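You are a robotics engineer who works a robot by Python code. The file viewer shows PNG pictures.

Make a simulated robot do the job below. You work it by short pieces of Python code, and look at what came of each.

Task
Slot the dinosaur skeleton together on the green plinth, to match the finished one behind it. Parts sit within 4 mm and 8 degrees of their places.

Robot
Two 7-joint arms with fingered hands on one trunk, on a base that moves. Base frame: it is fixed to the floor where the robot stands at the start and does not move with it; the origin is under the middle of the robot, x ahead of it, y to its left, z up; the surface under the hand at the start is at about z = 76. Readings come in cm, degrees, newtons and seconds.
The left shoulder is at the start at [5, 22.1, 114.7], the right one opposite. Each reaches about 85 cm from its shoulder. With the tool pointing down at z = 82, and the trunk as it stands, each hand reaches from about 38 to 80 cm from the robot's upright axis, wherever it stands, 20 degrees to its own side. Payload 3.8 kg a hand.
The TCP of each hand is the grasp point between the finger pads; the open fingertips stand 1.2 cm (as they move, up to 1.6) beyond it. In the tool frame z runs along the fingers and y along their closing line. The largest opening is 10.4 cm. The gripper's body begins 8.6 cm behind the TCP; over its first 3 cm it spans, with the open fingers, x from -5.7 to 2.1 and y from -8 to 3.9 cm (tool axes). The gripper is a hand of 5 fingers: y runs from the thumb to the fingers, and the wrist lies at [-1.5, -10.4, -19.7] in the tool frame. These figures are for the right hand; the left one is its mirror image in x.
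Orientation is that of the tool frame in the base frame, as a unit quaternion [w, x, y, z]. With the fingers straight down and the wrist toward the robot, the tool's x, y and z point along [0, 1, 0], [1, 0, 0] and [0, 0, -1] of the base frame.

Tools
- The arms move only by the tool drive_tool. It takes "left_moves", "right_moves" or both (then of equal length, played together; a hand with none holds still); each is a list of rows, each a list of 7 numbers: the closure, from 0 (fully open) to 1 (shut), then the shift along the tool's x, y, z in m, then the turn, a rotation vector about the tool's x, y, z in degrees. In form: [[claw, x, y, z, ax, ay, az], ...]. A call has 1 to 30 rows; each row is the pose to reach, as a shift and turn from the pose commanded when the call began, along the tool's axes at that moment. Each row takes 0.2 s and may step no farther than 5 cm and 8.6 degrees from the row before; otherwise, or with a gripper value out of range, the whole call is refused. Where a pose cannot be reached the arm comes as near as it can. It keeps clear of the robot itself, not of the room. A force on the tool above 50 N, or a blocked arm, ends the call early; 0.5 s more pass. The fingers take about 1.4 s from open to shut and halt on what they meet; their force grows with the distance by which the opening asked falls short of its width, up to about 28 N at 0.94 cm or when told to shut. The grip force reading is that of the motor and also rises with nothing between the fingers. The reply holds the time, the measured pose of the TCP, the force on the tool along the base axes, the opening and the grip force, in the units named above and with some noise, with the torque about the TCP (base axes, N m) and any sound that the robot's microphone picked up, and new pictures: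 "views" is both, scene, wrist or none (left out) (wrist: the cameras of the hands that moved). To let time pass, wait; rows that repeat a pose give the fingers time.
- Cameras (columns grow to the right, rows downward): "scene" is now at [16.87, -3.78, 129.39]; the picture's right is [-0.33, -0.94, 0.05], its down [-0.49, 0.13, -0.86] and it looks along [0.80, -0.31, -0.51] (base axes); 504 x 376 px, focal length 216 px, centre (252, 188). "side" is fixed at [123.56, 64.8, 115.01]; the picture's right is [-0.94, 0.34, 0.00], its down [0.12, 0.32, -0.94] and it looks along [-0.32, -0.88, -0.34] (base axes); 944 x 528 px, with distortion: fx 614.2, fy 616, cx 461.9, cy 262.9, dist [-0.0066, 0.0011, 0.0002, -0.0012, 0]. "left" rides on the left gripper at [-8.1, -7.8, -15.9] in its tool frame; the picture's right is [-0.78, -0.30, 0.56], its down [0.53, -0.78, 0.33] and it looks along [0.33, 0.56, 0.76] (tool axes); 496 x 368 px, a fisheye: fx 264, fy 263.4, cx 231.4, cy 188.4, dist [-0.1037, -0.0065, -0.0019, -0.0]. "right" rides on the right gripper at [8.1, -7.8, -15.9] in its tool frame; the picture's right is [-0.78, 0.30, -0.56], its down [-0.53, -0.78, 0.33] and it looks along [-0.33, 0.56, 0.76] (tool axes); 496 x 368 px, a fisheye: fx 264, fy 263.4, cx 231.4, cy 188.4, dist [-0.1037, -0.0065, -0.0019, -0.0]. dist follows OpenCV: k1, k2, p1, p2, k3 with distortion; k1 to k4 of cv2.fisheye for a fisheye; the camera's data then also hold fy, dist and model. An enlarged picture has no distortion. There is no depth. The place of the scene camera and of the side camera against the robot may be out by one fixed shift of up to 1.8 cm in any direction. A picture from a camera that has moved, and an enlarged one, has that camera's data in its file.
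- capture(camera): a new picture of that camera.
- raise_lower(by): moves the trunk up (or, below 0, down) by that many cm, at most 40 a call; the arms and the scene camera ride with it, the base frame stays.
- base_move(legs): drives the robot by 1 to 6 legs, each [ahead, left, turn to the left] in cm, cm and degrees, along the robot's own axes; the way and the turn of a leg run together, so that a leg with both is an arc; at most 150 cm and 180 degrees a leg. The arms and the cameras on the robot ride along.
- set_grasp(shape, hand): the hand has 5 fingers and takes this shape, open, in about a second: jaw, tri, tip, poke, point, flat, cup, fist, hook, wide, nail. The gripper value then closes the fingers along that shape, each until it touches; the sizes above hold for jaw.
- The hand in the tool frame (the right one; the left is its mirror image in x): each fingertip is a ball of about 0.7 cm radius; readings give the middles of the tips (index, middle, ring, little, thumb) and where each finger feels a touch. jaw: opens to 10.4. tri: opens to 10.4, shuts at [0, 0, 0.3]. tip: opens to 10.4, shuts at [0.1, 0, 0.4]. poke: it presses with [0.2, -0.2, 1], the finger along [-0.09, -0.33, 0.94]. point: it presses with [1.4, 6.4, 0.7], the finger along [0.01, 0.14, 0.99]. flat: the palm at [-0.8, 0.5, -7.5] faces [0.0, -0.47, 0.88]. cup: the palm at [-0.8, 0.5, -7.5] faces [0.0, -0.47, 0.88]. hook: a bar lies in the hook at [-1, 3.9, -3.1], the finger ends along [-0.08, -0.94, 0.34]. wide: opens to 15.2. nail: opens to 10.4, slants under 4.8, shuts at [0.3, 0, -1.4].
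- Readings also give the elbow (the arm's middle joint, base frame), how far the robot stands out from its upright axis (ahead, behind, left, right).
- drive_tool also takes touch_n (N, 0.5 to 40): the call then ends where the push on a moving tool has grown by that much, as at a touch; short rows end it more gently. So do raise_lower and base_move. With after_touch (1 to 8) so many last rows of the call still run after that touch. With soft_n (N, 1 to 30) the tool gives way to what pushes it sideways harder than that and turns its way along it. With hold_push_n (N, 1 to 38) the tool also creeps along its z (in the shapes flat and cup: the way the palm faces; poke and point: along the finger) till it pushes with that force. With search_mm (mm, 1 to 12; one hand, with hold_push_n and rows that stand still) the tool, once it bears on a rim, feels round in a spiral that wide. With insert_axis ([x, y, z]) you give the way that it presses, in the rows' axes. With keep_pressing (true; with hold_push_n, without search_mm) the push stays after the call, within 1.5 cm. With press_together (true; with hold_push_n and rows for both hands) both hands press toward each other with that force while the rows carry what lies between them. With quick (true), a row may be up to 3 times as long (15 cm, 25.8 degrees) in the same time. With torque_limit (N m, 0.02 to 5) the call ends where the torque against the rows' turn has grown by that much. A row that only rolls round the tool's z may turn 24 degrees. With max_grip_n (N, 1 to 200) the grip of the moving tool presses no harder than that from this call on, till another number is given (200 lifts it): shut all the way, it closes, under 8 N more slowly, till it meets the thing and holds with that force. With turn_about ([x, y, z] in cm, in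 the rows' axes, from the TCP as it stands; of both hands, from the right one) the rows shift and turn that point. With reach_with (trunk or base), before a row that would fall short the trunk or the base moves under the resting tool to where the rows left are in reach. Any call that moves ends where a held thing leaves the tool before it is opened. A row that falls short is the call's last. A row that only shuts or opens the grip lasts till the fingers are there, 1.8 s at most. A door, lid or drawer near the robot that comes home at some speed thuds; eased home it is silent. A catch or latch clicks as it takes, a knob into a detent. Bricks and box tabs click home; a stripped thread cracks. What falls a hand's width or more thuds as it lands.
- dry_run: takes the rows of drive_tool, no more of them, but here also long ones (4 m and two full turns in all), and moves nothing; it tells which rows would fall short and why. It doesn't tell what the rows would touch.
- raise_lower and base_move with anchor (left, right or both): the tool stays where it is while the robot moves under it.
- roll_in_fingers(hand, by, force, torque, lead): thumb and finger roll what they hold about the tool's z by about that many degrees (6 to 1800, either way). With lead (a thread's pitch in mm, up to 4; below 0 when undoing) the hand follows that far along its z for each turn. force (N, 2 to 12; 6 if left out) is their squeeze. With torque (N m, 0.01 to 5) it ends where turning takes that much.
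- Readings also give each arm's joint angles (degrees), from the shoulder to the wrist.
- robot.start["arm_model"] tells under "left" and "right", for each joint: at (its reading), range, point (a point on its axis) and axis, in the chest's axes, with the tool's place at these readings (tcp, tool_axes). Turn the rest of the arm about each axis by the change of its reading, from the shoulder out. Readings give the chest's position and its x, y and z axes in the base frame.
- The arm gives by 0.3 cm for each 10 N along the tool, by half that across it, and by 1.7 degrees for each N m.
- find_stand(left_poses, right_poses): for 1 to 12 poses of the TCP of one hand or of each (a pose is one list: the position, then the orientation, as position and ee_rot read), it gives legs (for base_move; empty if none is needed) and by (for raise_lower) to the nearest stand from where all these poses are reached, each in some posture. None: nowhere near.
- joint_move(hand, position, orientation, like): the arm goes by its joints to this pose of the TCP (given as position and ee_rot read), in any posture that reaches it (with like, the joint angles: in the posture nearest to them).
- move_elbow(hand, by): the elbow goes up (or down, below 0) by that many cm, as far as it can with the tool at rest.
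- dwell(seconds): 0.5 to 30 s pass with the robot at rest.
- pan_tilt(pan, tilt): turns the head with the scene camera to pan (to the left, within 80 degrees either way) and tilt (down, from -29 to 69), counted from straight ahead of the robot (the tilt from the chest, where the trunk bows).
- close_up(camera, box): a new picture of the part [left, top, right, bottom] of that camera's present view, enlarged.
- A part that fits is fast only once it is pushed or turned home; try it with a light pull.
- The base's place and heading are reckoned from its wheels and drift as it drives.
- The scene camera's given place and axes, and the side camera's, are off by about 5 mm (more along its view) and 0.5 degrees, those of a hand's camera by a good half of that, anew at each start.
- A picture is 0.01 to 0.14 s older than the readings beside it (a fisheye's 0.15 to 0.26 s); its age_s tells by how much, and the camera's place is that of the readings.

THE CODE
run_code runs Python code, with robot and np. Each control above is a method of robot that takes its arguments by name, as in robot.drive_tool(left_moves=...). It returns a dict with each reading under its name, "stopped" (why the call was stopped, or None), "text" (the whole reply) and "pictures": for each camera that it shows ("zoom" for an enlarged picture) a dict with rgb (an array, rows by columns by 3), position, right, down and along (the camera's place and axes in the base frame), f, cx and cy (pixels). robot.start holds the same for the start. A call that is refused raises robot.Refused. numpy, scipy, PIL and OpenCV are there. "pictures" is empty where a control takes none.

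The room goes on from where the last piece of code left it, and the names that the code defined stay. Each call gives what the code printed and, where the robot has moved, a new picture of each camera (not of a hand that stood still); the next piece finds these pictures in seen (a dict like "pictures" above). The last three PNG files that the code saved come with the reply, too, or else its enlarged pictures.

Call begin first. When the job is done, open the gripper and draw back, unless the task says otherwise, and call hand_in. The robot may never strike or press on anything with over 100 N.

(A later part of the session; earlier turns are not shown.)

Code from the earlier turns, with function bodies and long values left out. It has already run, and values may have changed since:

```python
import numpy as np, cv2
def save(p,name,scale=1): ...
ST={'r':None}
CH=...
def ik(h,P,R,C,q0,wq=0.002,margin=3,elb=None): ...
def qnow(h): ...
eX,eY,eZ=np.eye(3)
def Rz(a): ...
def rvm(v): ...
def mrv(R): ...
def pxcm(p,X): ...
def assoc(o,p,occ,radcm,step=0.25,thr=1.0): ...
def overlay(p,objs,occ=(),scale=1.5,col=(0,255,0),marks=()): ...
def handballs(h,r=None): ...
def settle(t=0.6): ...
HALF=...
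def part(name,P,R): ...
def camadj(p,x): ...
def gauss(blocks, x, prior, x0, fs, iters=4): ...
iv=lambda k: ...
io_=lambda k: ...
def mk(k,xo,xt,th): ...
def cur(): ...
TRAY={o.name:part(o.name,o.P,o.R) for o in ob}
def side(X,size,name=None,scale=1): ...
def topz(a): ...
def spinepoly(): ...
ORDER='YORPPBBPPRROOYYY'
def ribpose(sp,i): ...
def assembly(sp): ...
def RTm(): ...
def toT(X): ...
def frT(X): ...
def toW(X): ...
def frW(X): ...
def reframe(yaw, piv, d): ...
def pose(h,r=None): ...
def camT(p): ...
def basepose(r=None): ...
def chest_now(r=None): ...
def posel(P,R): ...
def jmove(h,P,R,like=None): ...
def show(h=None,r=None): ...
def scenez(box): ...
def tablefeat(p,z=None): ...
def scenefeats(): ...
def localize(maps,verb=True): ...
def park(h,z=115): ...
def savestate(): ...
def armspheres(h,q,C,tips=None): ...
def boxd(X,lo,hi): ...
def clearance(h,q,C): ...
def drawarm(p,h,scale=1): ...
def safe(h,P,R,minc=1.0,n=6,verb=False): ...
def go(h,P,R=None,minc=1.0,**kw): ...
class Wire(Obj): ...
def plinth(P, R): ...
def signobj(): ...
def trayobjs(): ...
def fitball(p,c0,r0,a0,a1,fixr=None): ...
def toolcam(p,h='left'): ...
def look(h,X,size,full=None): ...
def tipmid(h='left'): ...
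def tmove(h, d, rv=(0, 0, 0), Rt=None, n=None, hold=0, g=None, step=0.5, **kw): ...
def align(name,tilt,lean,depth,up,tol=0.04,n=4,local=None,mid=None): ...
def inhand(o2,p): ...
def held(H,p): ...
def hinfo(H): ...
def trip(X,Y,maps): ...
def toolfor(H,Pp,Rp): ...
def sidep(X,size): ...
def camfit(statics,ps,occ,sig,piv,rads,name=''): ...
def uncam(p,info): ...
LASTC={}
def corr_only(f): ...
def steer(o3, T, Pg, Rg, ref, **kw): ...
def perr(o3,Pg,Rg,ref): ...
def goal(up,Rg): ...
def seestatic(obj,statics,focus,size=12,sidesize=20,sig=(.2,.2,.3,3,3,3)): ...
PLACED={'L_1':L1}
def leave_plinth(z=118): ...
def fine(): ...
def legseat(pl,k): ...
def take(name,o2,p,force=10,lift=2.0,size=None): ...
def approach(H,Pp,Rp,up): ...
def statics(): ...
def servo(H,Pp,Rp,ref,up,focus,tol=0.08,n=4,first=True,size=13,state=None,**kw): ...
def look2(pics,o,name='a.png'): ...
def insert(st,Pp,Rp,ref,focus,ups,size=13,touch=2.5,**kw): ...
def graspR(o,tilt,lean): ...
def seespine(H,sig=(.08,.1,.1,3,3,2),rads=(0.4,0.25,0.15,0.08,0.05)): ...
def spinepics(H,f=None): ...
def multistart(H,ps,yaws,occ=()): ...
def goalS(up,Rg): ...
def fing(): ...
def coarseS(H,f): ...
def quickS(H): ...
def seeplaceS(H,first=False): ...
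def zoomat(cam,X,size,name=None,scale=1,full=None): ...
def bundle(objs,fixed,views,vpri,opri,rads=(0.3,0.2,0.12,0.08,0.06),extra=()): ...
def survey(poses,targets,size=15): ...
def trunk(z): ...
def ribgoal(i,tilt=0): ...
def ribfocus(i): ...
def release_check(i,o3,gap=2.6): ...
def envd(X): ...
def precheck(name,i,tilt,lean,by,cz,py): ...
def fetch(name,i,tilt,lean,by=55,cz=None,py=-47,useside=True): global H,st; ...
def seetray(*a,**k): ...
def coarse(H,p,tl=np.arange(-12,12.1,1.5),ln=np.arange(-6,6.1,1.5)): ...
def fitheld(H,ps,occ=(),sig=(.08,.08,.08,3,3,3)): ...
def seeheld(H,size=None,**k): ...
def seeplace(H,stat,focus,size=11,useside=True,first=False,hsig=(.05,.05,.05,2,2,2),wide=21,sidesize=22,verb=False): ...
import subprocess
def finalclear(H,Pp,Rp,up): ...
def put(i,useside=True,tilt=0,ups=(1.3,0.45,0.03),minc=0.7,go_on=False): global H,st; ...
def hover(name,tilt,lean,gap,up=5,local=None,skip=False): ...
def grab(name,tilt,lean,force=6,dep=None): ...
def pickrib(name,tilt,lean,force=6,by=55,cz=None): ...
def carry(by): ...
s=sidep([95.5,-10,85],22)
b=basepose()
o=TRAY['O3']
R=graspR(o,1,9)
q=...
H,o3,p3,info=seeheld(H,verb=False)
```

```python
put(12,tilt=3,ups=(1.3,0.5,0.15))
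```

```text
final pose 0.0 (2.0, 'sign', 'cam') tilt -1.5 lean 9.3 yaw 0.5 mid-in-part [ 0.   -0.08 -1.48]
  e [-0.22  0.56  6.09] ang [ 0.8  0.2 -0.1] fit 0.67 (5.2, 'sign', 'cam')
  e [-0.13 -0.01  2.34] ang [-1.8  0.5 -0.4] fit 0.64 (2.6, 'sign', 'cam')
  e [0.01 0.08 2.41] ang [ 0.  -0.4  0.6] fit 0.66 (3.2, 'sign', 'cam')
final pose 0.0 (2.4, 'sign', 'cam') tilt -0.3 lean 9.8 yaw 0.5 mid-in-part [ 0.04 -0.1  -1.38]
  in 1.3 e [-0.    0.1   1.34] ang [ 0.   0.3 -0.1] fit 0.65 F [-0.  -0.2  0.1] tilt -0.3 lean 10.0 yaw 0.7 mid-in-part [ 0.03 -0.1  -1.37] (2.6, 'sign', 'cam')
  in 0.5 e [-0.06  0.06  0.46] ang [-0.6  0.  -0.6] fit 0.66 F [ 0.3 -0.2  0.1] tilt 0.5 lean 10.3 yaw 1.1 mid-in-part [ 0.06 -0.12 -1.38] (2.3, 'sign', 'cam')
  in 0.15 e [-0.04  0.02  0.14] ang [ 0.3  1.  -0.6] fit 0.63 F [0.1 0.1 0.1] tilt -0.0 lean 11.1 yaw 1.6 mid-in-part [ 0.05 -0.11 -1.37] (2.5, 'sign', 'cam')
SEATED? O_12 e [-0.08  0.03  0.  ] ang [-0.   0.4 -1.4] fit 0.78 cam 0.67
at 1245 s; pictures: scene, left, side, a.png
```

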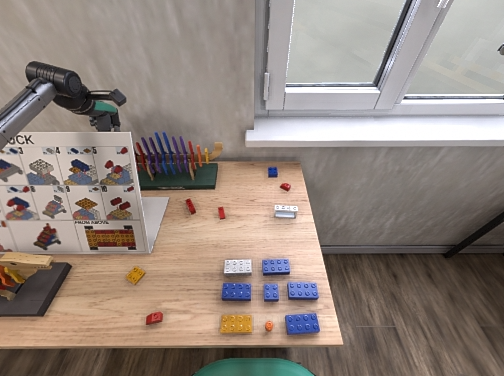

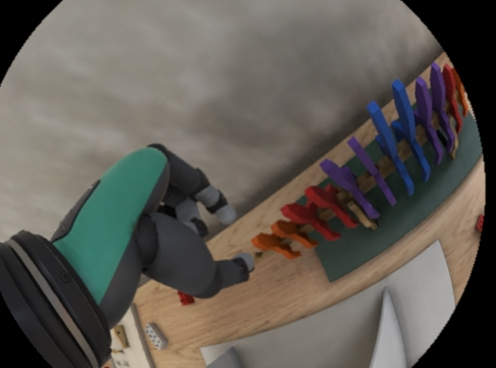

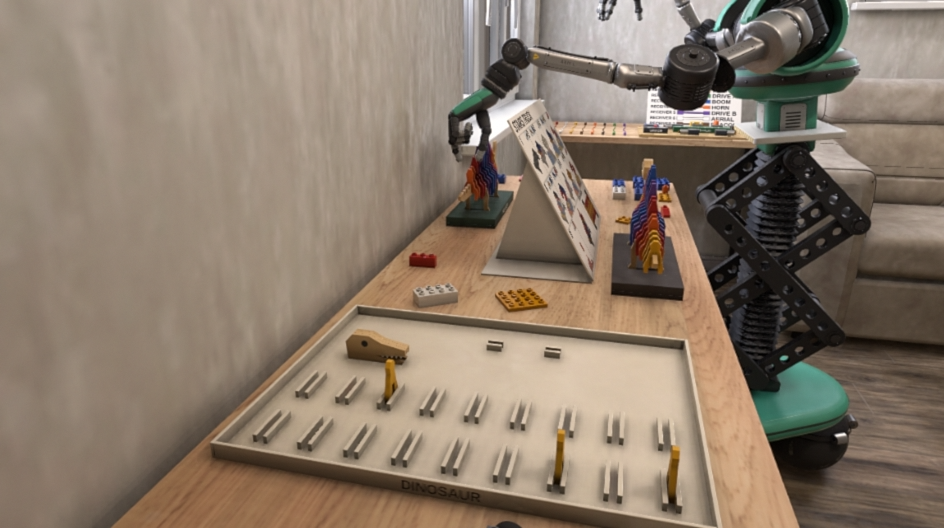

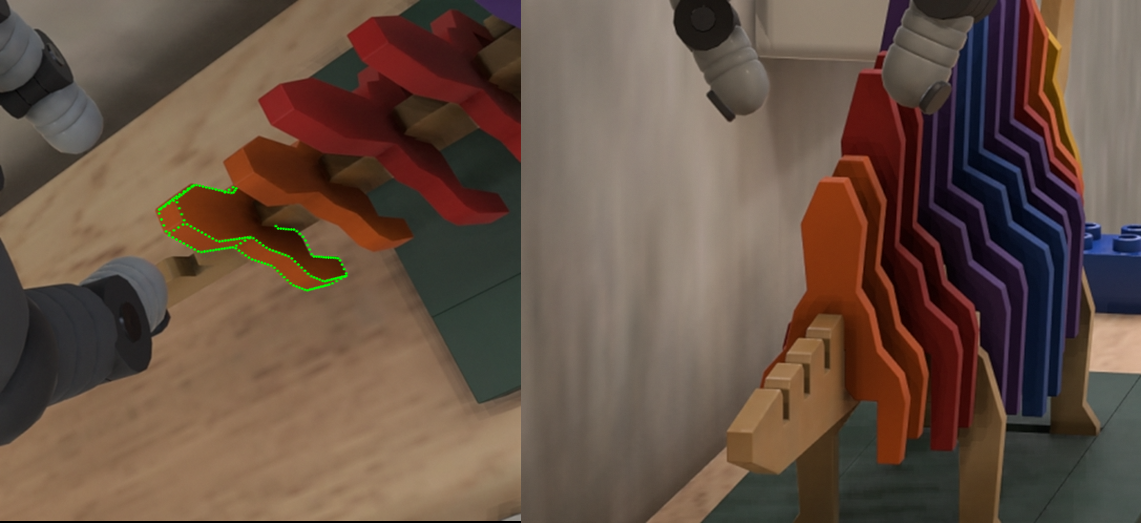

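```python
for nm,i,by,cz in (('Y3',13,53,108),('Y2',14,57,None),('Y1',15,57,None)):
    for lean in (0,3):
        for py in (-43,-38,-33):
            print(lean,py,end=' '); precheck(nm,i,1,lean,by,cz,py)
fetch('Y3',13,2,2,by=53,cz=108,py=-41)
H,o3,p3,info=seeheld(H,verb=False); print(hinfo(H),info['frac'])
for t in (0,3,6,9): print(t,finalclear(H,*ribgoal(13,t)[:2],0.1),finalclear(H,*ribgoal(13,t)[:2],0.5))
save(overlay(p3,[o3]),'a.png')
```

```text
0 -43 Y3 -> 13 tray 0.0 (5.0, 'parts', 'thumb') elbow 64.0 | plinth 0.0 (1.0, 'sign', 'flange') elbow 54.0
0 -38 Y3 -> 13 tray 0.0 (5.0, 'parts', 'thumb') elbow 64.0 | plinth 0.0 (0.9, 'sign', 'wrist') elbow 61.0
0 -33 Y3 -> 13 tray 0.0 (5.0, 'parts', 'thumb') elbow 64.0 | plinth 0.0 (0.6, 'sign', 'wrist') elbow 66.0
3 -43 Y3 -> 13 tray 0.0 (4.9, 'parts', 'thumb') elbow 68.0 | plinth 0.0 (1.0, 'sign', 'flange') elbow 56.0
3 -38 Y3 -> 13 tray 0.0 (4.9, 'parts', 'thumb') elbow 68.0 | plinth 0.0 (0.8, 'sign', 'wrist') elbow 62.0
3 -33 Y3 -> 13 tray 0.0 (4.9, 'parts', 'thumb') elbow 68.0 | plinth 0.0 (0.5, 'sign', 'wrist') elbow 67.0
0 -43 Y2 -> 14 tray 0.0 (4.9, 'parts', 'thumb') elbow 103.0 | plinth 0.0 (0.9, 'sign', 'flange') elbow 50.0
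0 -38 Y2 -> 14 tray 0.0 (4.9, 'parts', 'thumb') elbow 103.0 | plinth 0.0 (0.9, 'sign', 'flange') elbow 58.0
0 -33 Y2 -> 14 tray 0.0 (4.9, 'parts', 'thumb') elbow 103.0 | plinth 0.0 (0.6, 'sign', 'wrist') elbow 64.0
3 -43 Y2 -> 14 tray 0.0 (4.9, 'parts', 'thumb') elbow 105.0 | plinth 0.0 (1.0, 'sign', 'flange') elbow 52.0
3 -38 Y2 -> 14 tray 0.0 (4.9, 'parts', 'thumb') elbow 105.0 | plinth 0.0 (0.8, 'sign', 'wrist') elbow 60.0
3 -33 Y2 -> 14 tray 0.0 (4.9, 'parts', 'thumb') elbow 105.0 | plinth 0.0 (0.5, 'sign', 'wrist') elbow 65.0
0 -43 Y1 -> 15 tray 0.0 (4.9, 'parts', 'thumb') elbow 123.0 | plinth 0.0 (0.9, 'sign', 'flange') elbow 44.0
0 -38 Y1 -> 15 tray 0.0 (4.9, 'parts', 'thumb') elbow 123.0 | plinth 0.0 (0.9, 'sign', 'flange') elbow 55.0
0 -33 Y1 -> 15 tray 0.0 (4.9, 'parts', 'thumb') elbow 123.0 | plinth 0.0 (0.7, 'sign', 'wrist') elbow 62.0
3 -43 Y1 -> 15 tray 0.0 (4.9, 'parts', 'thumb') elbow 125.0 | plinth 0.0 (0.9, 'sign', 'flange') elbow 47.0
3 -38 Y1 -> 15 tray 0.0 (4.9, 'parts', 'thumb') elbow 125.0 | plinth 0.0 (0.9, 'sign', 'flange') elbow 57.0
3 -33 Y1 -> 15 tray 0.0 (4.9, 'parts', 'thumb') elbow 125.0 | plinth 0.0 (0.5, 'sign', 'wrist') elbow 63.0
Y3 -> 13 tray 0.0 (5.0, 'parts', 'thumb') elbow 67.0 | plinth 0.0 (1.0, 'sign', 'flange') elbow 58.0
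loc n 1384 / 3455 yaw -0.86 d [ 1.36 -0.61] at [85. 68.] scale 0.9983 base [25.99 51.22  0.83] 
  err [ 0.17 -0.06 -5.05] [-0.08  0.24 -0.54]
  err [-0.04 -0.05 -0.09] [-0.07  0.1   0.1 ]
  err [-0.02 -0.06 -2.38] [-0.07  0.1   0.01]
  err [-0.06  0.08  0.06] [ 0.19 -0.09  0.36]
  err [ 0.01 -0.    0.01] [ 0.23 -0.15 -0.15]
gap 0.98 gf 5.6 ['left_touch: [[-0.08, 0.43, 0.26], -, -, -, [-0.04, -0.91, 0.19]]']
held tilt -3.1 lean 2.1 yaw 2.6 mid-in-part [-0.05 -0.2  -1.03] 0.88
q [ 39.  78.  12. 116. 103. -98.  -0.]
loc n 2807 / 3885 yaw 0.10 d [-0.38 -0.88] at [ 82. -35.] scale 1.0009 base [ 27.36 -40.11  -0.17] 
tilt -4.8 lean 1.9 yaw 1.8 mid-in-part [-0.05 -0.2  -1.05] 0.8037383177570093
0 (np.float64(0.001627179569111318), (-0.5, 'sign', 'flange')) (np.float64(0.0016193888765730447), (-0.2, 'sign', 'flange'))
3 (np.float64(0.0018284587855510544), (0.6, 'sign', 'flange')) (np.float64(0.0018195356944068156), (0.9, 'sign', 'flange'))
6 (np.float64(0.0021300972812925835), (1.7, 'sign', 'fore')) (np.float64(0.002118262217138952), (2.0, 'sign', 'flange'))
9 (np.float64(0.0025804558000948694), (2.1, 'sign', 'fore')) (np.float64(0.002562014842361605), (2.4, 'sign', 'fore'))
at 1287 s; pictures: scene, right, left, side, a.png
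```

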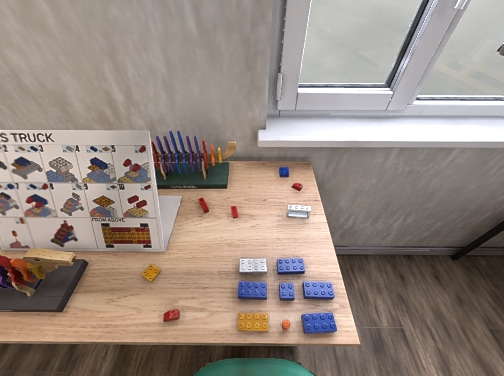

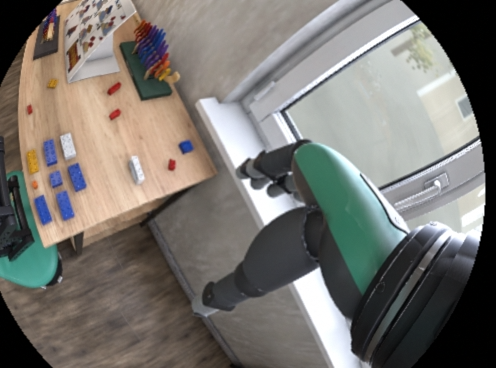

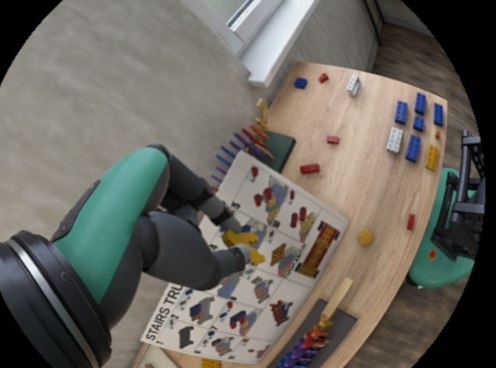

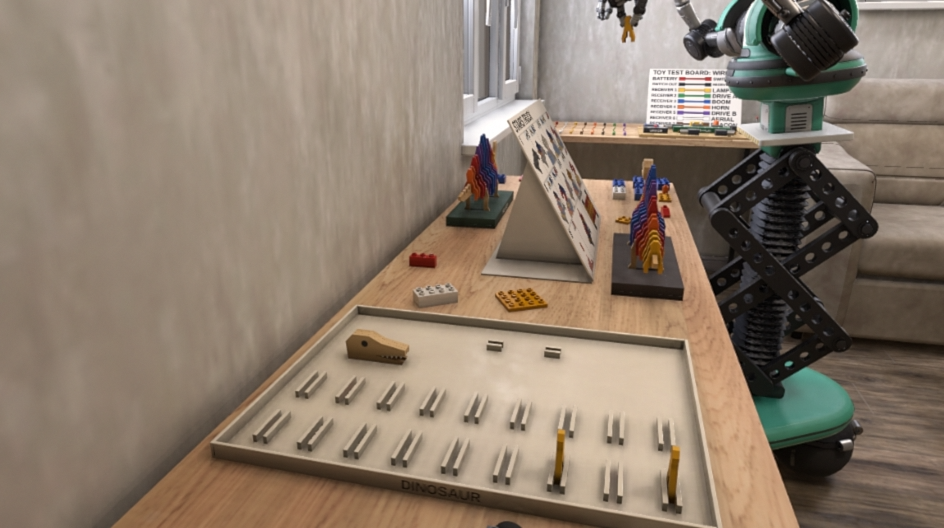

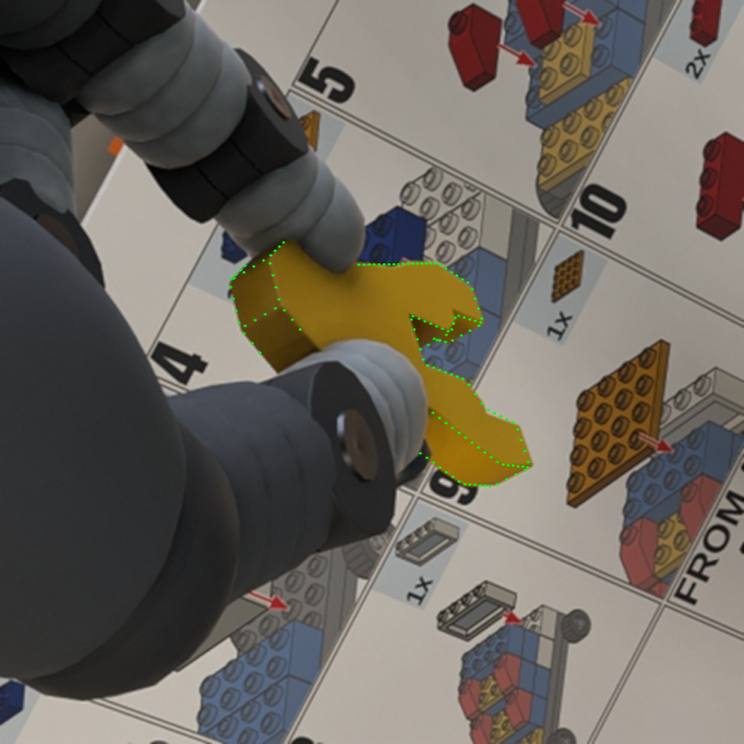

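```python
XB={13:-0.07,14:-0.08,15:-0.09}
def ribgoal(i,tilt=0):
    Pp,Rp=ribpose(PLACED['S'],i); ref=np.array([0,0,HALF[ORDER[i]][-1][1]-(0.65 if tilt else 0)])
    if tilt: Pp=Pp+[XB.get(i,0),0,0]
    Rg=rvm([0,tilt,0])@Rz(mrv(Rp)[2]); return Pp+Rp@ref-Rg@ref,Rg,ref
i=13; Pp,Rp,ref=ribgoal(i,6.5); fc,sz=ribfocus(i); approach(H,Pp,Rp,5.5)
st=servo(H,Pp,Rp,ref,2.4,fc,size=sz,tol=0.1,n=5); H,o3,pics,T,fr=st
print(hinfo(H),finalclear(H,Pp,Rp,0.4),qnow('left').round(),toW(ST['r']['left_elbow'])); look2(pics,o3)
```

```text
e [-0.01  1.08  6.13] ang [-0.2 -0.3  0.8] fit 0.55 (4.8, 'sign', 'flange')
  e [0.03 0.18 2.47] ang [-1.1 -0.4 -1.3] fit 0.55 (3.0, 'sign', 'flange')
  e [-0.01  0.37  2.36] ang [ 0.3  0.3 -0.4] fit 0.56 (3.3, 'sign', 'flange')
  e [-0.01  0.28  2.38] ang [ 0.3 -0.2  0.3] fit 0.56 (3.4, 'sign', 'flange')
  e [-0.01  0.23  2.45] ang [-0.3 -0.2 -0.3] fit 0.57 (3.3, 'sign', 'flange')
  e [-0.02  0.25  2.41] ang [-1.1  0.9  2.5] fit 0.55 (3.4, 'sign', 'flange')
tilt -2.3 lean 2.2 yaw 0.3 mid-in-part [ 0.03 -0.34 -1.17] (np.float64(0.00017565532302761349), (2.4, 'sign', 'fore')) [ 66.  38. -40.  54.  48. -64.   6.] [ 53.81  -1.79 106.88]
at 1301 s; pictures: scene, left, side, a.png
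```

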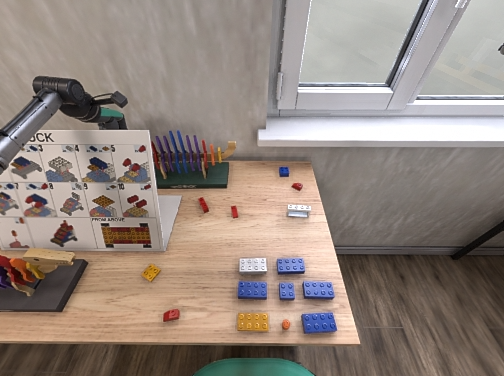

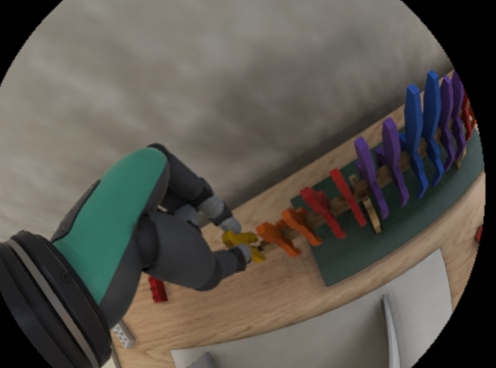

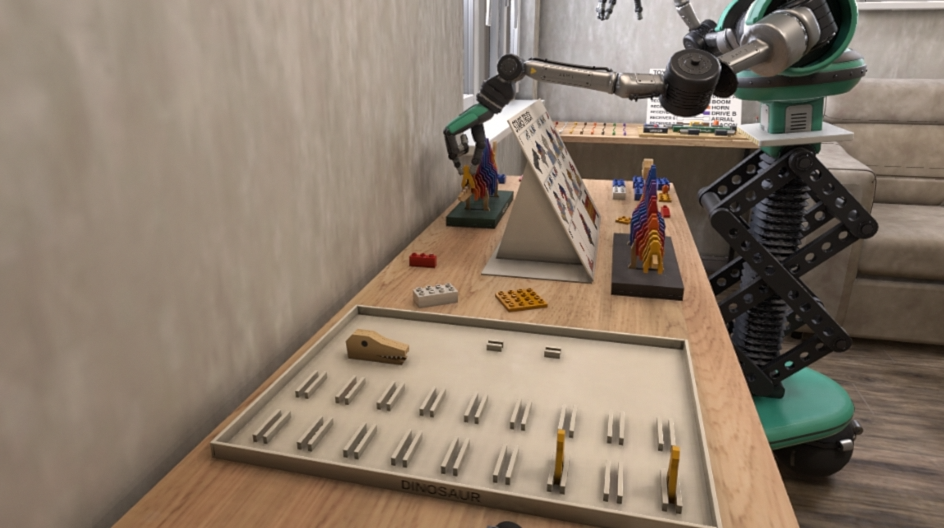

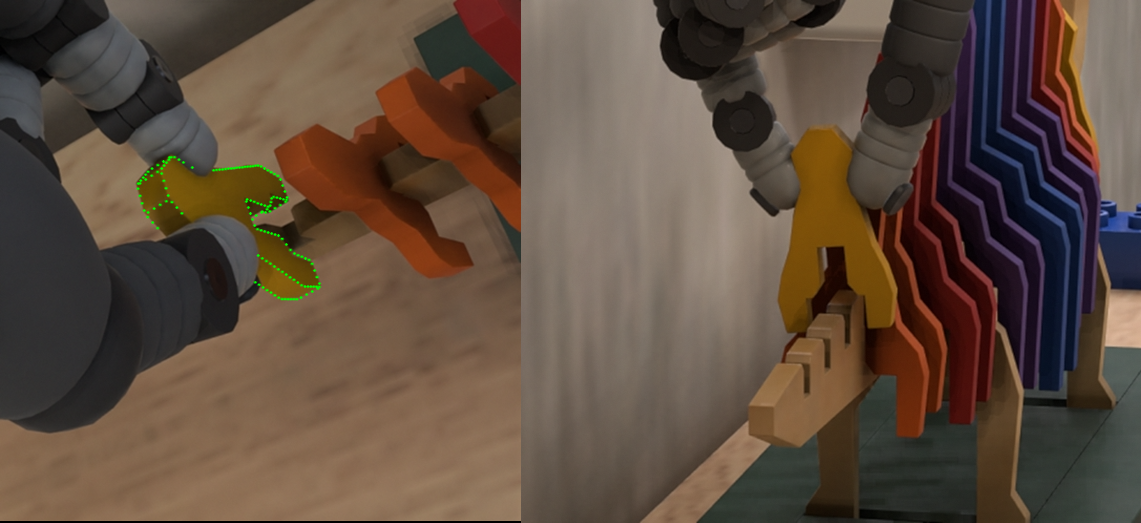

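```python
print(pose('left')[0],toolfor(H,Pp+eZ*2.4,Rp)[0],LASTC['info']['d'],mrv(LASTC['info']['G']),LASTC['fr'])
st=seeplace(H,statics(),fc,size=sz,first=True); H,o3,pics,T,fr=st; print(perr(o3,Pp,Rp,ref),LASTC['info']['d'],mrv(LASTC['info']['G']),LASTC['fr'],hinfo(H))
save(overlay(pics[0],[o3]+statics()),'a.png'); save(overlay(pics[2],[o3]+statics()),'b.png'); save(overlay(pics[1],[o3]+statics()),'c.png')
print(subprocess.run("grep -n -A8 'def tmove' lib*.py | tail -12",shell=True,capture_output=True,text=True).stdout)
```

```text
[96.37 -1.88 89.18] [96.18 -1.98 89.74] [ 0.28  0.08 -0.31] [-0.1  -0.31 -0.01] (0.5482758620689655, 0.7717842323651453)
(array([-0.02,  0.25,  2.41]), array([-1.08,  0.81,  2.61])) [ 0.28  0.08 -0.31] [-0.09 -0.31  0.01] (0.5514705882352942, 0.768595041322314) tilt -2.3 lean 2.1 yaw 0.2 mid-in-part [ 0.03 -0.34 -1.18]
lib12.py:12:def tmove(h,d,rv=(0,0,0),Rt=None,n=None,hold=0,g=None,step=0.5,**kw):
lib12.py-13-    # shift d and turn rv, given in world axes, as rows along the tool's axes Rt
lib12.py-14-    Rt=pose(h)[1] if Rt is None else Rt; dl=Rt.T@np.array(d,float); rl=Rt.T@np.array(rv,float); g=GR[h] if g is None else g
lib12.py-15-    n=n or int(max(1,np.ceil(np.linalg.norm(dl)/step),np.ceil(np.linalg.norm(rl)/3))); n=min(n,30-hold)
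lib12.py-16-    rows=[[float(g)]+list(map(float,dl*i/n/100))+list(map(float,rl*i/n)) for i in range(1,n+1)]
lib12.py-17-    r=drive(h,rows+[rows[-1]]*hold,**kw)
lib12.py-18-    if r['stopped']: print('STOP',r['stopped'])
lib12.py-19-    return r
lib12.py-20-def seetray(name,size=13,wide=True,rads=(0.4,0.25,0.15,0.08,0.05)):
at 1301 s; pictures: a.png, b.png, c.png
```

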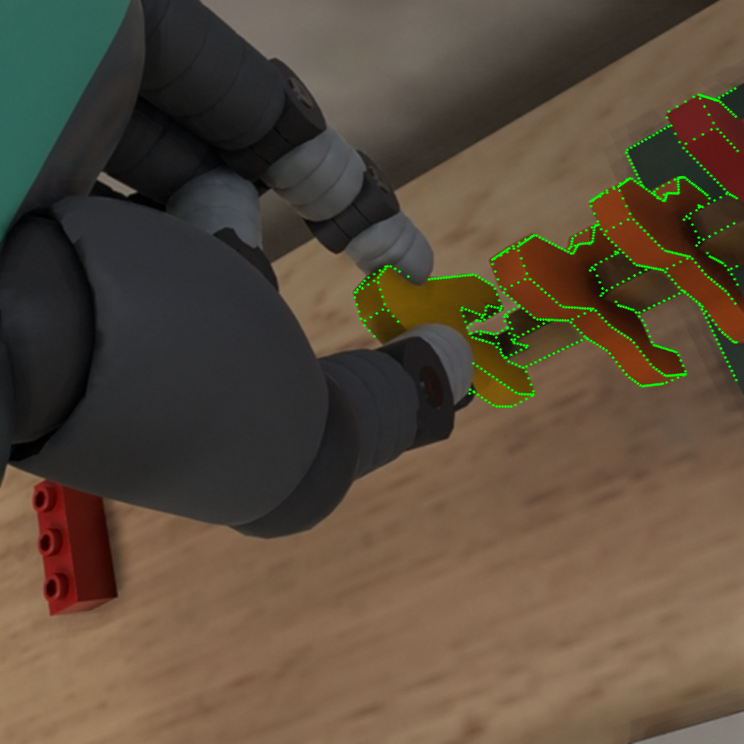

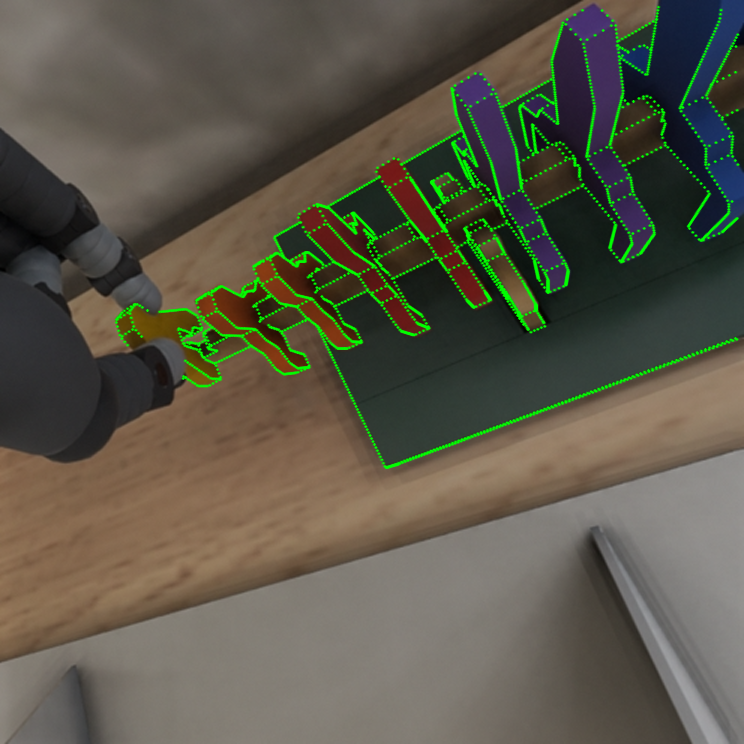

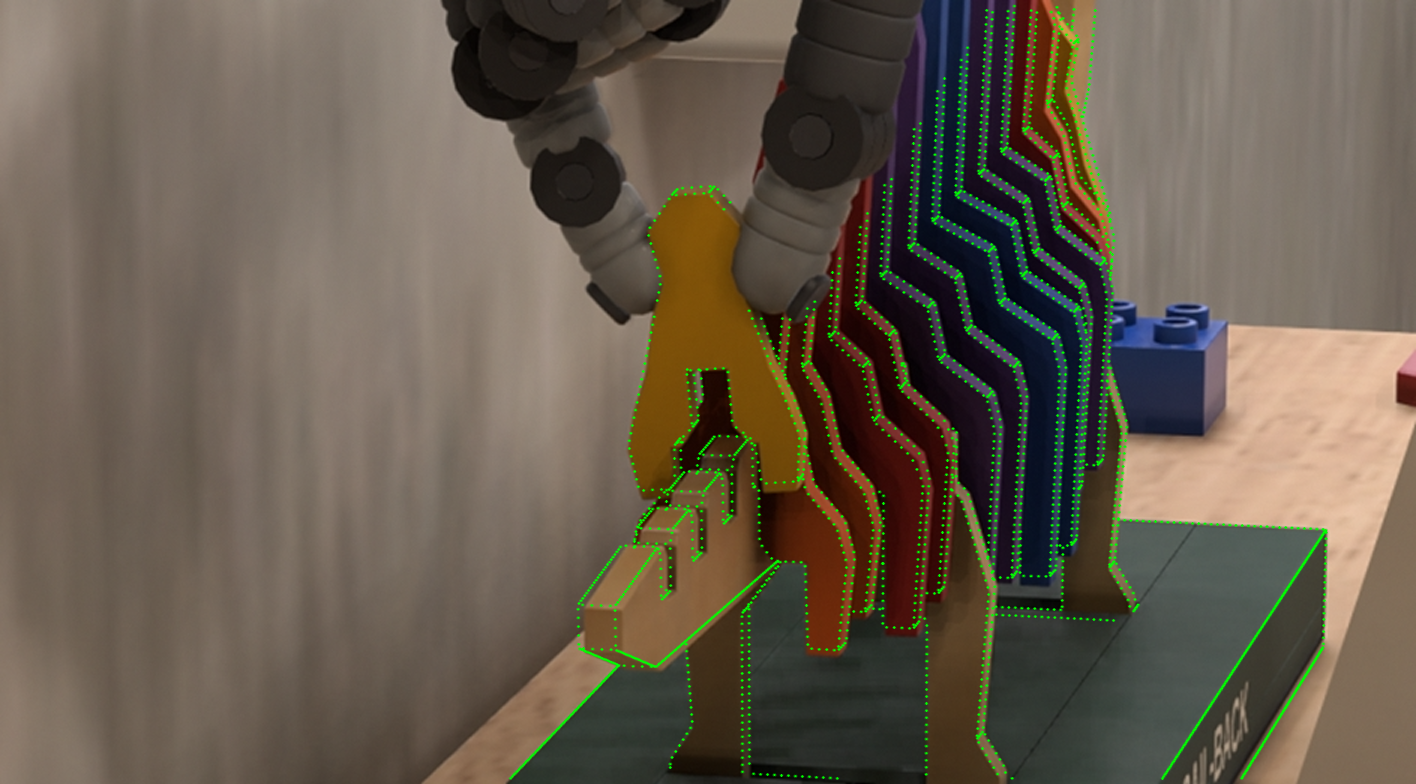

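```python
def perr(o3,Pg,Rg,ref):
    Y=Rz(np.degrees(np.arctan2(Rg[1,0],Rg[0,0])))
    return Y.T@(o3.w(ref)-(Pg+Rg@np.array(ref,float))), mrv(Rg.T@o3.R)
XB={13:-0.05,14:-0.055,15:-0.06}
Pp,Rp,ref=ribgoal(13,4.0); print(finalclear(H,Pp,Rp,0.25))
st=servo(H,Pp,Rp,ref,2.4,fc,size=sz,tol=0.08,n=3,first=False,state=st); H,o3,pics,T,fr=st
ek,c=finalclear(H,Pp,Rp,0.25); print(c,hinfo(H))
if c[0]>0.9:
    st=insert(st,Pp,Rp,ref,fc,(1.3,0.7,0.3),size=sz); H,o3,pics,T,fr=st
look2(pics,o3)
```

```text
(np.float64(6.41208027463517e-05), (2.0, 'sign', 'fore'))
  e [-0.02 -0.    2.43] ang [1.4 0.8 2.6] fit 0.55 (3.4, 'sign', 'flange')
  e [-0.04  0.06  2.33] ang [-0.3  0.1 -0.2] fit 0.55 (2.8, 'sign', 'flange')
(2.1, 'sign', 'fore') tilt -2.2 lean 2.2 yaw 0.6 mid-in-part [ 0.02 -0.33 -1.16]
  in 1.3 e [-0.02 -0.    1.33] ang [ 0.2 -0.3 -1.3] fit 0.57 F [-0.4  0.1 -0.2] tilt -2.2 lean 1.8 yaw 1.7 mid-in-part [-0.01 -0.33 -1.16] (2.4, 'sign', 'flange')
  in 0.7 e [-0.03 -0.    0.72] ang [-0.3  2.6  0.2] fit 0.55 F [-0.3  0.1 -0.1] tilt -2.2 lean 4.6 yaw 1.6 mid-in-part [-0.03 -0.33 -1.13] (1.8, 'sign', 'flange')
  in 0.3 e [-0.02  0.03  0.35] ang [ 0.8 -1.1  0.6] fit 0.59 F [ 0.   0.2 -0.1] tilt -2.9 lean 3.6 yaw 0.7 mid-in-part [-0.   -0.32 -1.18] (1.6, 'sign', 'fore')
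at 1308 s; pictures: scene, left, side, a.png
```

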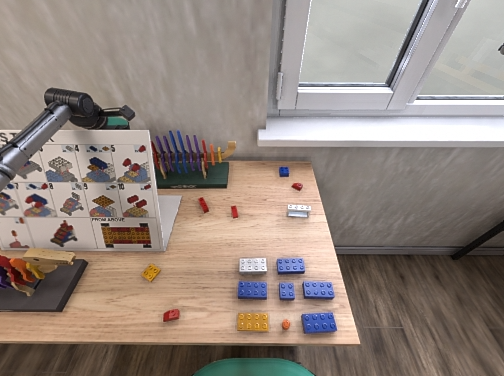

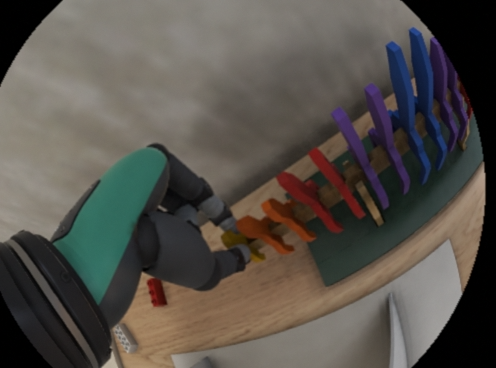

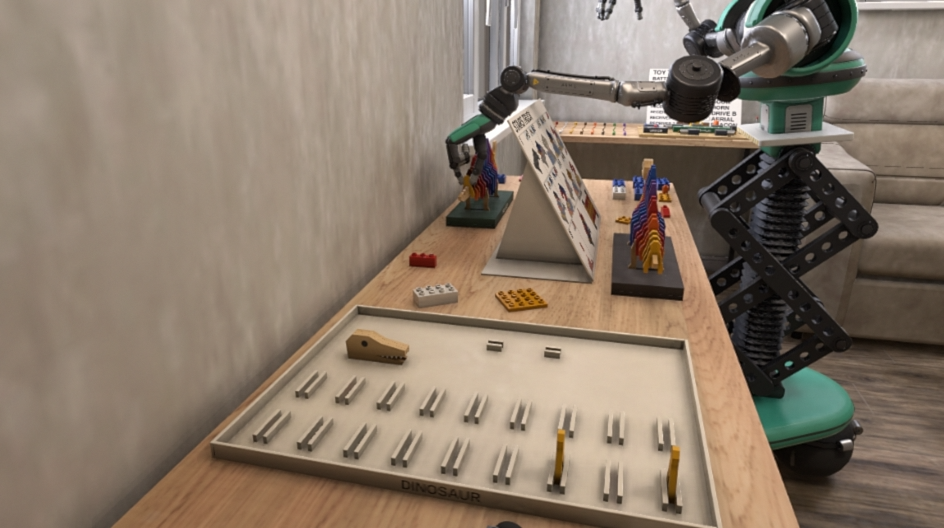

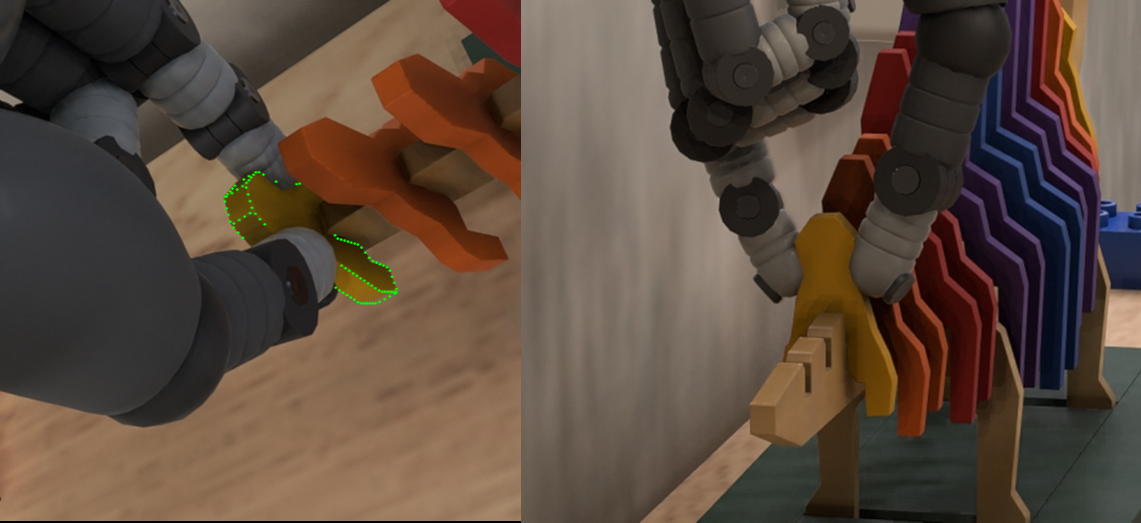

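```python
release_check(13,o3); savestate()
```

```text
SEATED? Y_13 e [-0.06  0.06  0.01] ang [ 0.4  0.4 -0.4] fit 0.67 cam 0.56
at 1312 s; pictures: scene, left, side, a.png
```

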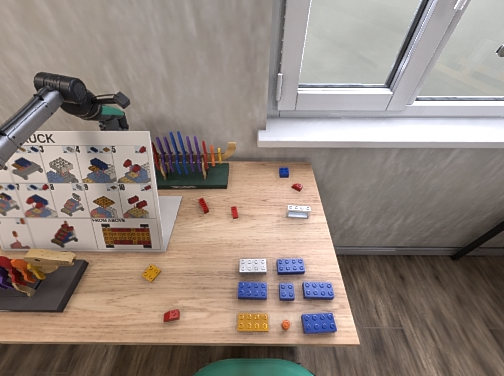

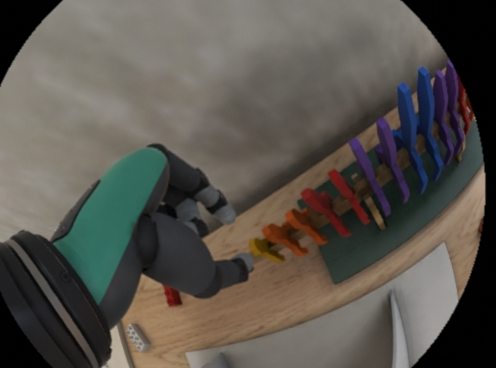

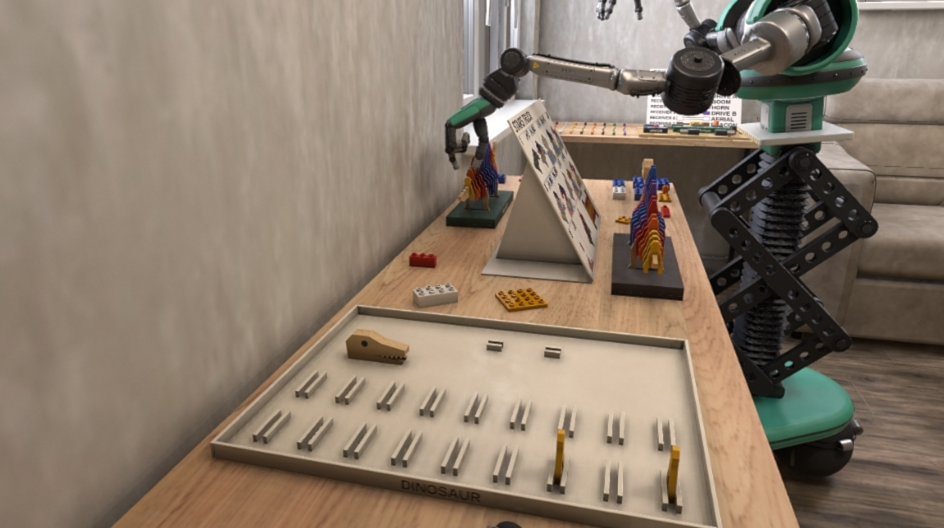

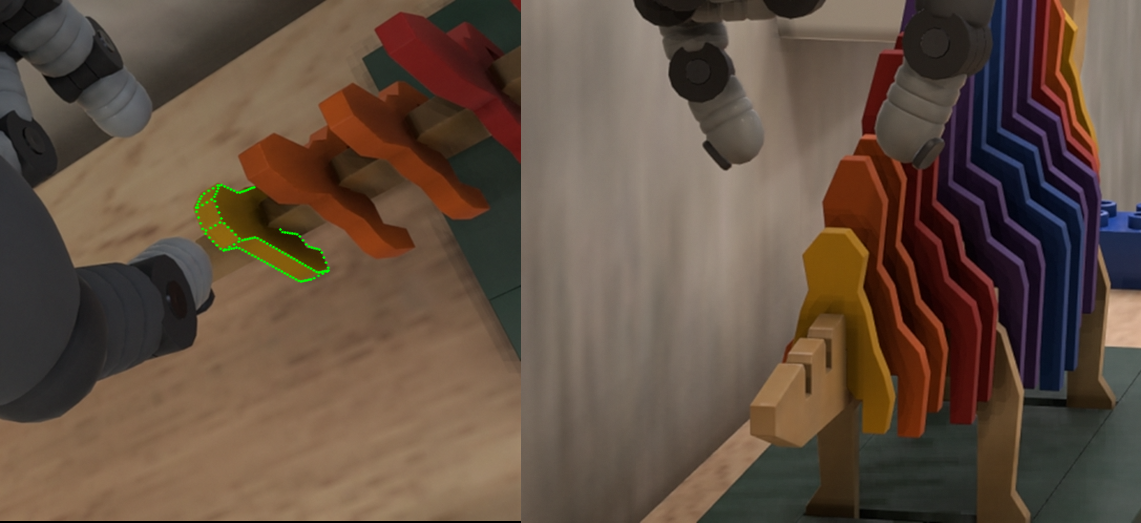

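```python
def tailhover(i):
    global H,st,Pp,Rp,ref,fc,sz,tl
    H,o3,p3,info=seeheld(H,verb=False); up_=H.R[:,2]; ht=np.degrees(np.arctan2(-up_[1],-up_[2])); tl=float(np.clip(2-ht,3,8)); print(hinfo(H),'-> tilt',tl)
    Pp,Rp,ref=ribgoal(i,tl); fc,sz=ribfocus(i); approach(H,Pp,Rp,5.5)
    st=servo(H,Pp,Rp,ref,2.4,fc,size=sz,tol=0.1,n=1); H=st[0]
    up_=H.R[:,2]; ht=np.degrees(np.arctan2(-up_[1],-up_[2])); tl=float(np.clip(2-ht,3,8)); Pp,Rp,ref=ribgoal(i,tl)
    st=servo(H,Pp,Rp,ref,2.4,fc,size=sz,tol=0.08,n=4,first=False,state=st); H,o3,pics,T,fr=st
    print(hinfo(H),'tilt',tl,finalclear(H,Pp,Rp,0.3),qnow('left').round(),toW(ST['r']['left_elbow'])); look2(pics,o3)
fetch('Y2',14,3,2,by=57,py=-39); tailhover(14)
```

```text
Y2 -> 14 tray 0.0 (5.0, 'parts', 'thumb') elbow 105.0 | plinth 0.0 (1.0, 'sign', 'flange') elbow 58.0
loc n 1687 / 3448 yaw -1.03 d [ 1.51 -0.54] at [84. 68.] scale 0.9993 base [28.04 56.02 -0.24] 
  err [-0.01 -0.04 -4.97] [-0.18  0.18 -0.  ]
  err [ 0.02  0.14 -0.06] [0.36 0.17 0.62]
  err [ 0.08  0.09 -2.46] [0.36 0.17 0.35]
  err [-0.06  0.02  0.12] [ 0.01 -0.29  0.41]
  err [0.03 0.05 0.06] [ 0.   -0.3  -0.06]
gap 0.3 gf 5.7 ['left_touch: [[-0.19, 0.44, 0.44], -, -, -, [0.04, -0.83, 0.32]]']
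held tilt -4.2 lean 2.4 yaw 2.5 mid-in-part [-0.06 -0.16 -1.1 ] 0.81
q [ 41.  83.   8. 116. 106. -93.  -2.]
loc n 2252 / 3771 yaw 0.02 d [-0.08 -1.5 ] at [ 82. -42.] scale 0.9980 base [ 28.06 -38.3   -0.26] 
tilt -4.4 lean 2.6 yaw 0.9 mid-in-part [-0.04 -0.16 -1.11] -> tilt 6.416191072881374
  e [-0.09  0.15  6.1 ] ang [-0.7 -0.1  1.1] fit 0.50 (4.9, 'sign', 'flange')
  e [-0.02  0.01  2.46] ang [-2.2 -0.  -0.1] fit 0.48 (3.1, 'sign', 'flange')
  e [-0.02  0.01  2.46] ang [ 0.7 -0.  -0.1] fit 0.48 (3.1, 'sign', 'flange')
tilt -1.5 lean 2.2 yaw -0.2 mid-in-part [-0.06 -0.33 -1.21] tilt 3.475323076270568 (np.float64(3.370547726480946e-05), (1.9, 'sign', 'fore')) [ 64.  40. -40.  59.  50. -64.   4.] [ 53.57   1.51 106.35]
at 1360 s; pictures: scene, right, left, side, a.png
```

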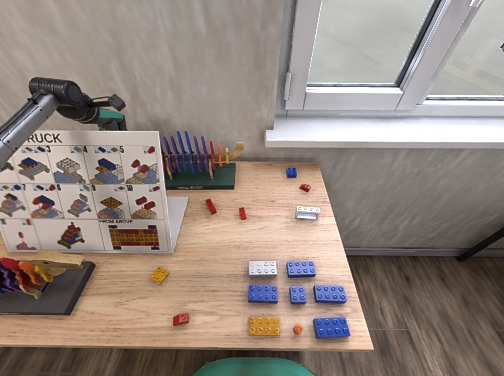

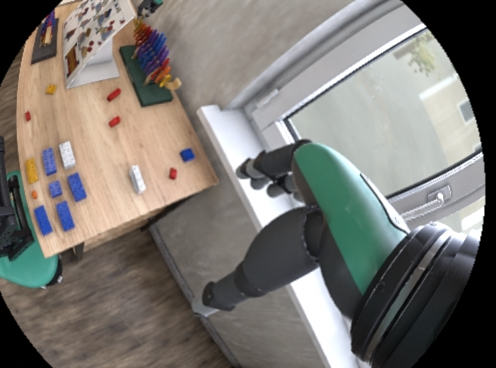

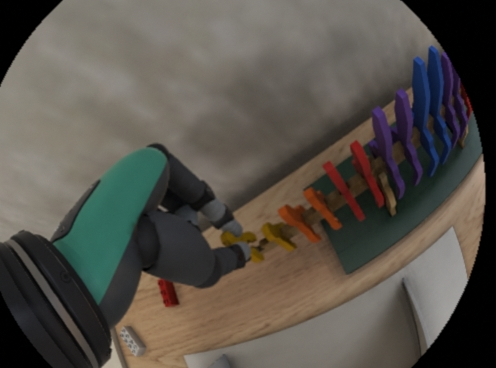

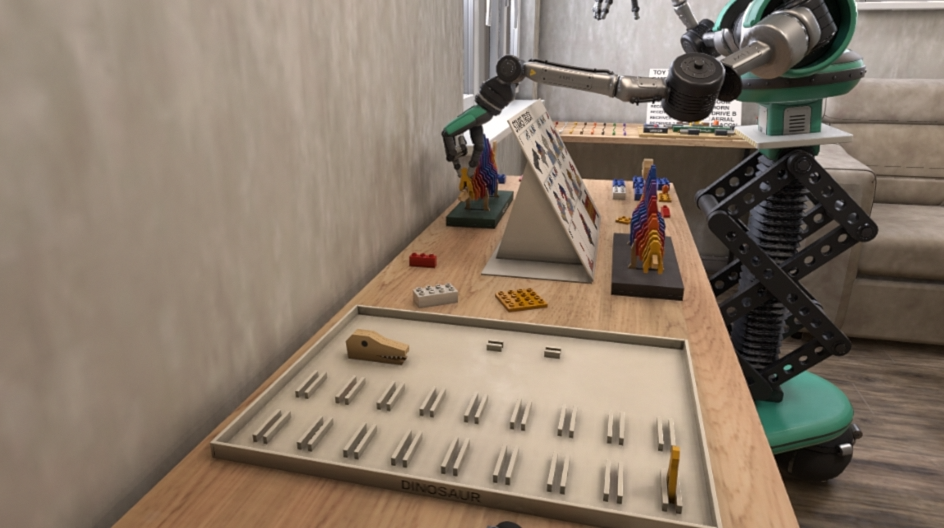

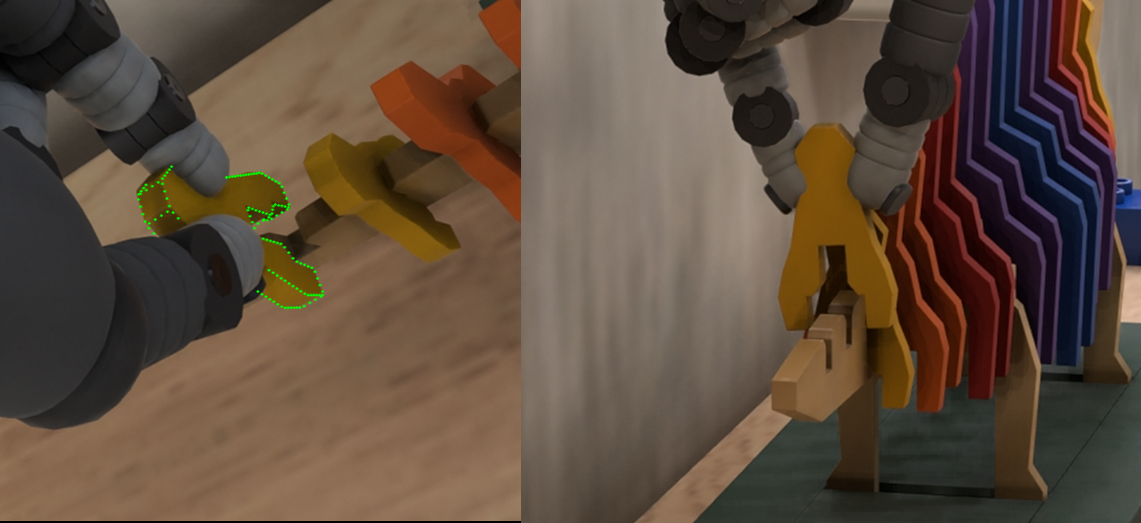

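```python
st=insert(st,Pp,Rp,ref,fc,(1.3,0.7,0.3),size=sz); H,o3,pics,T,fr=st; e,a=perr(o3,Pp,Rp,ref)
if e[2]<0.5 and np.abs(e[:2]).max()<0.15: release_check(14,o3); savestate()
else: look2(pics,o3); print('NOT HOME')
```

```text
in 1.3 e [0.01 0.02 1.37] ang [ 0.6 -0.2 -1.9] fit 0.52 F [-0.2 -0.1  0.2] tilt -1.9 lean 2.0 yaw 1.6 mid-in-part [-0.08 -0.3  -1.21] (2.3, 'sign', 'flange')
  in 0.7 e [0.07 0.05 0.69] ang [-0.4 -1.7  0.1] fit 0.52 F [0.3 0.1 1. ] tilt -1.5 lean 0.8 yaw 1.3 mid-in-part [-0.1  -0.3  -1.17] (1.6, 'sign', 'fore')
  in 0.3 e [ 0.1  -0.04  0.44] ang [ 0.6 -2.6 -0.2] fit 0.36 F [ 0.  -0.4  0.1] tilt -1.8 lean -1.3 yaw 1.8 mid-in-part [-0.1  -0.23 -1.19] (1.3, 'sign', 'fore')
SEATED? Y_14 e [-0.1   0.03  0.04] ang [ 0.4  0.4 -0.1] fit 0.70 cam 0.56
at 1371 s; pictures: scene, left, side, a.png
```

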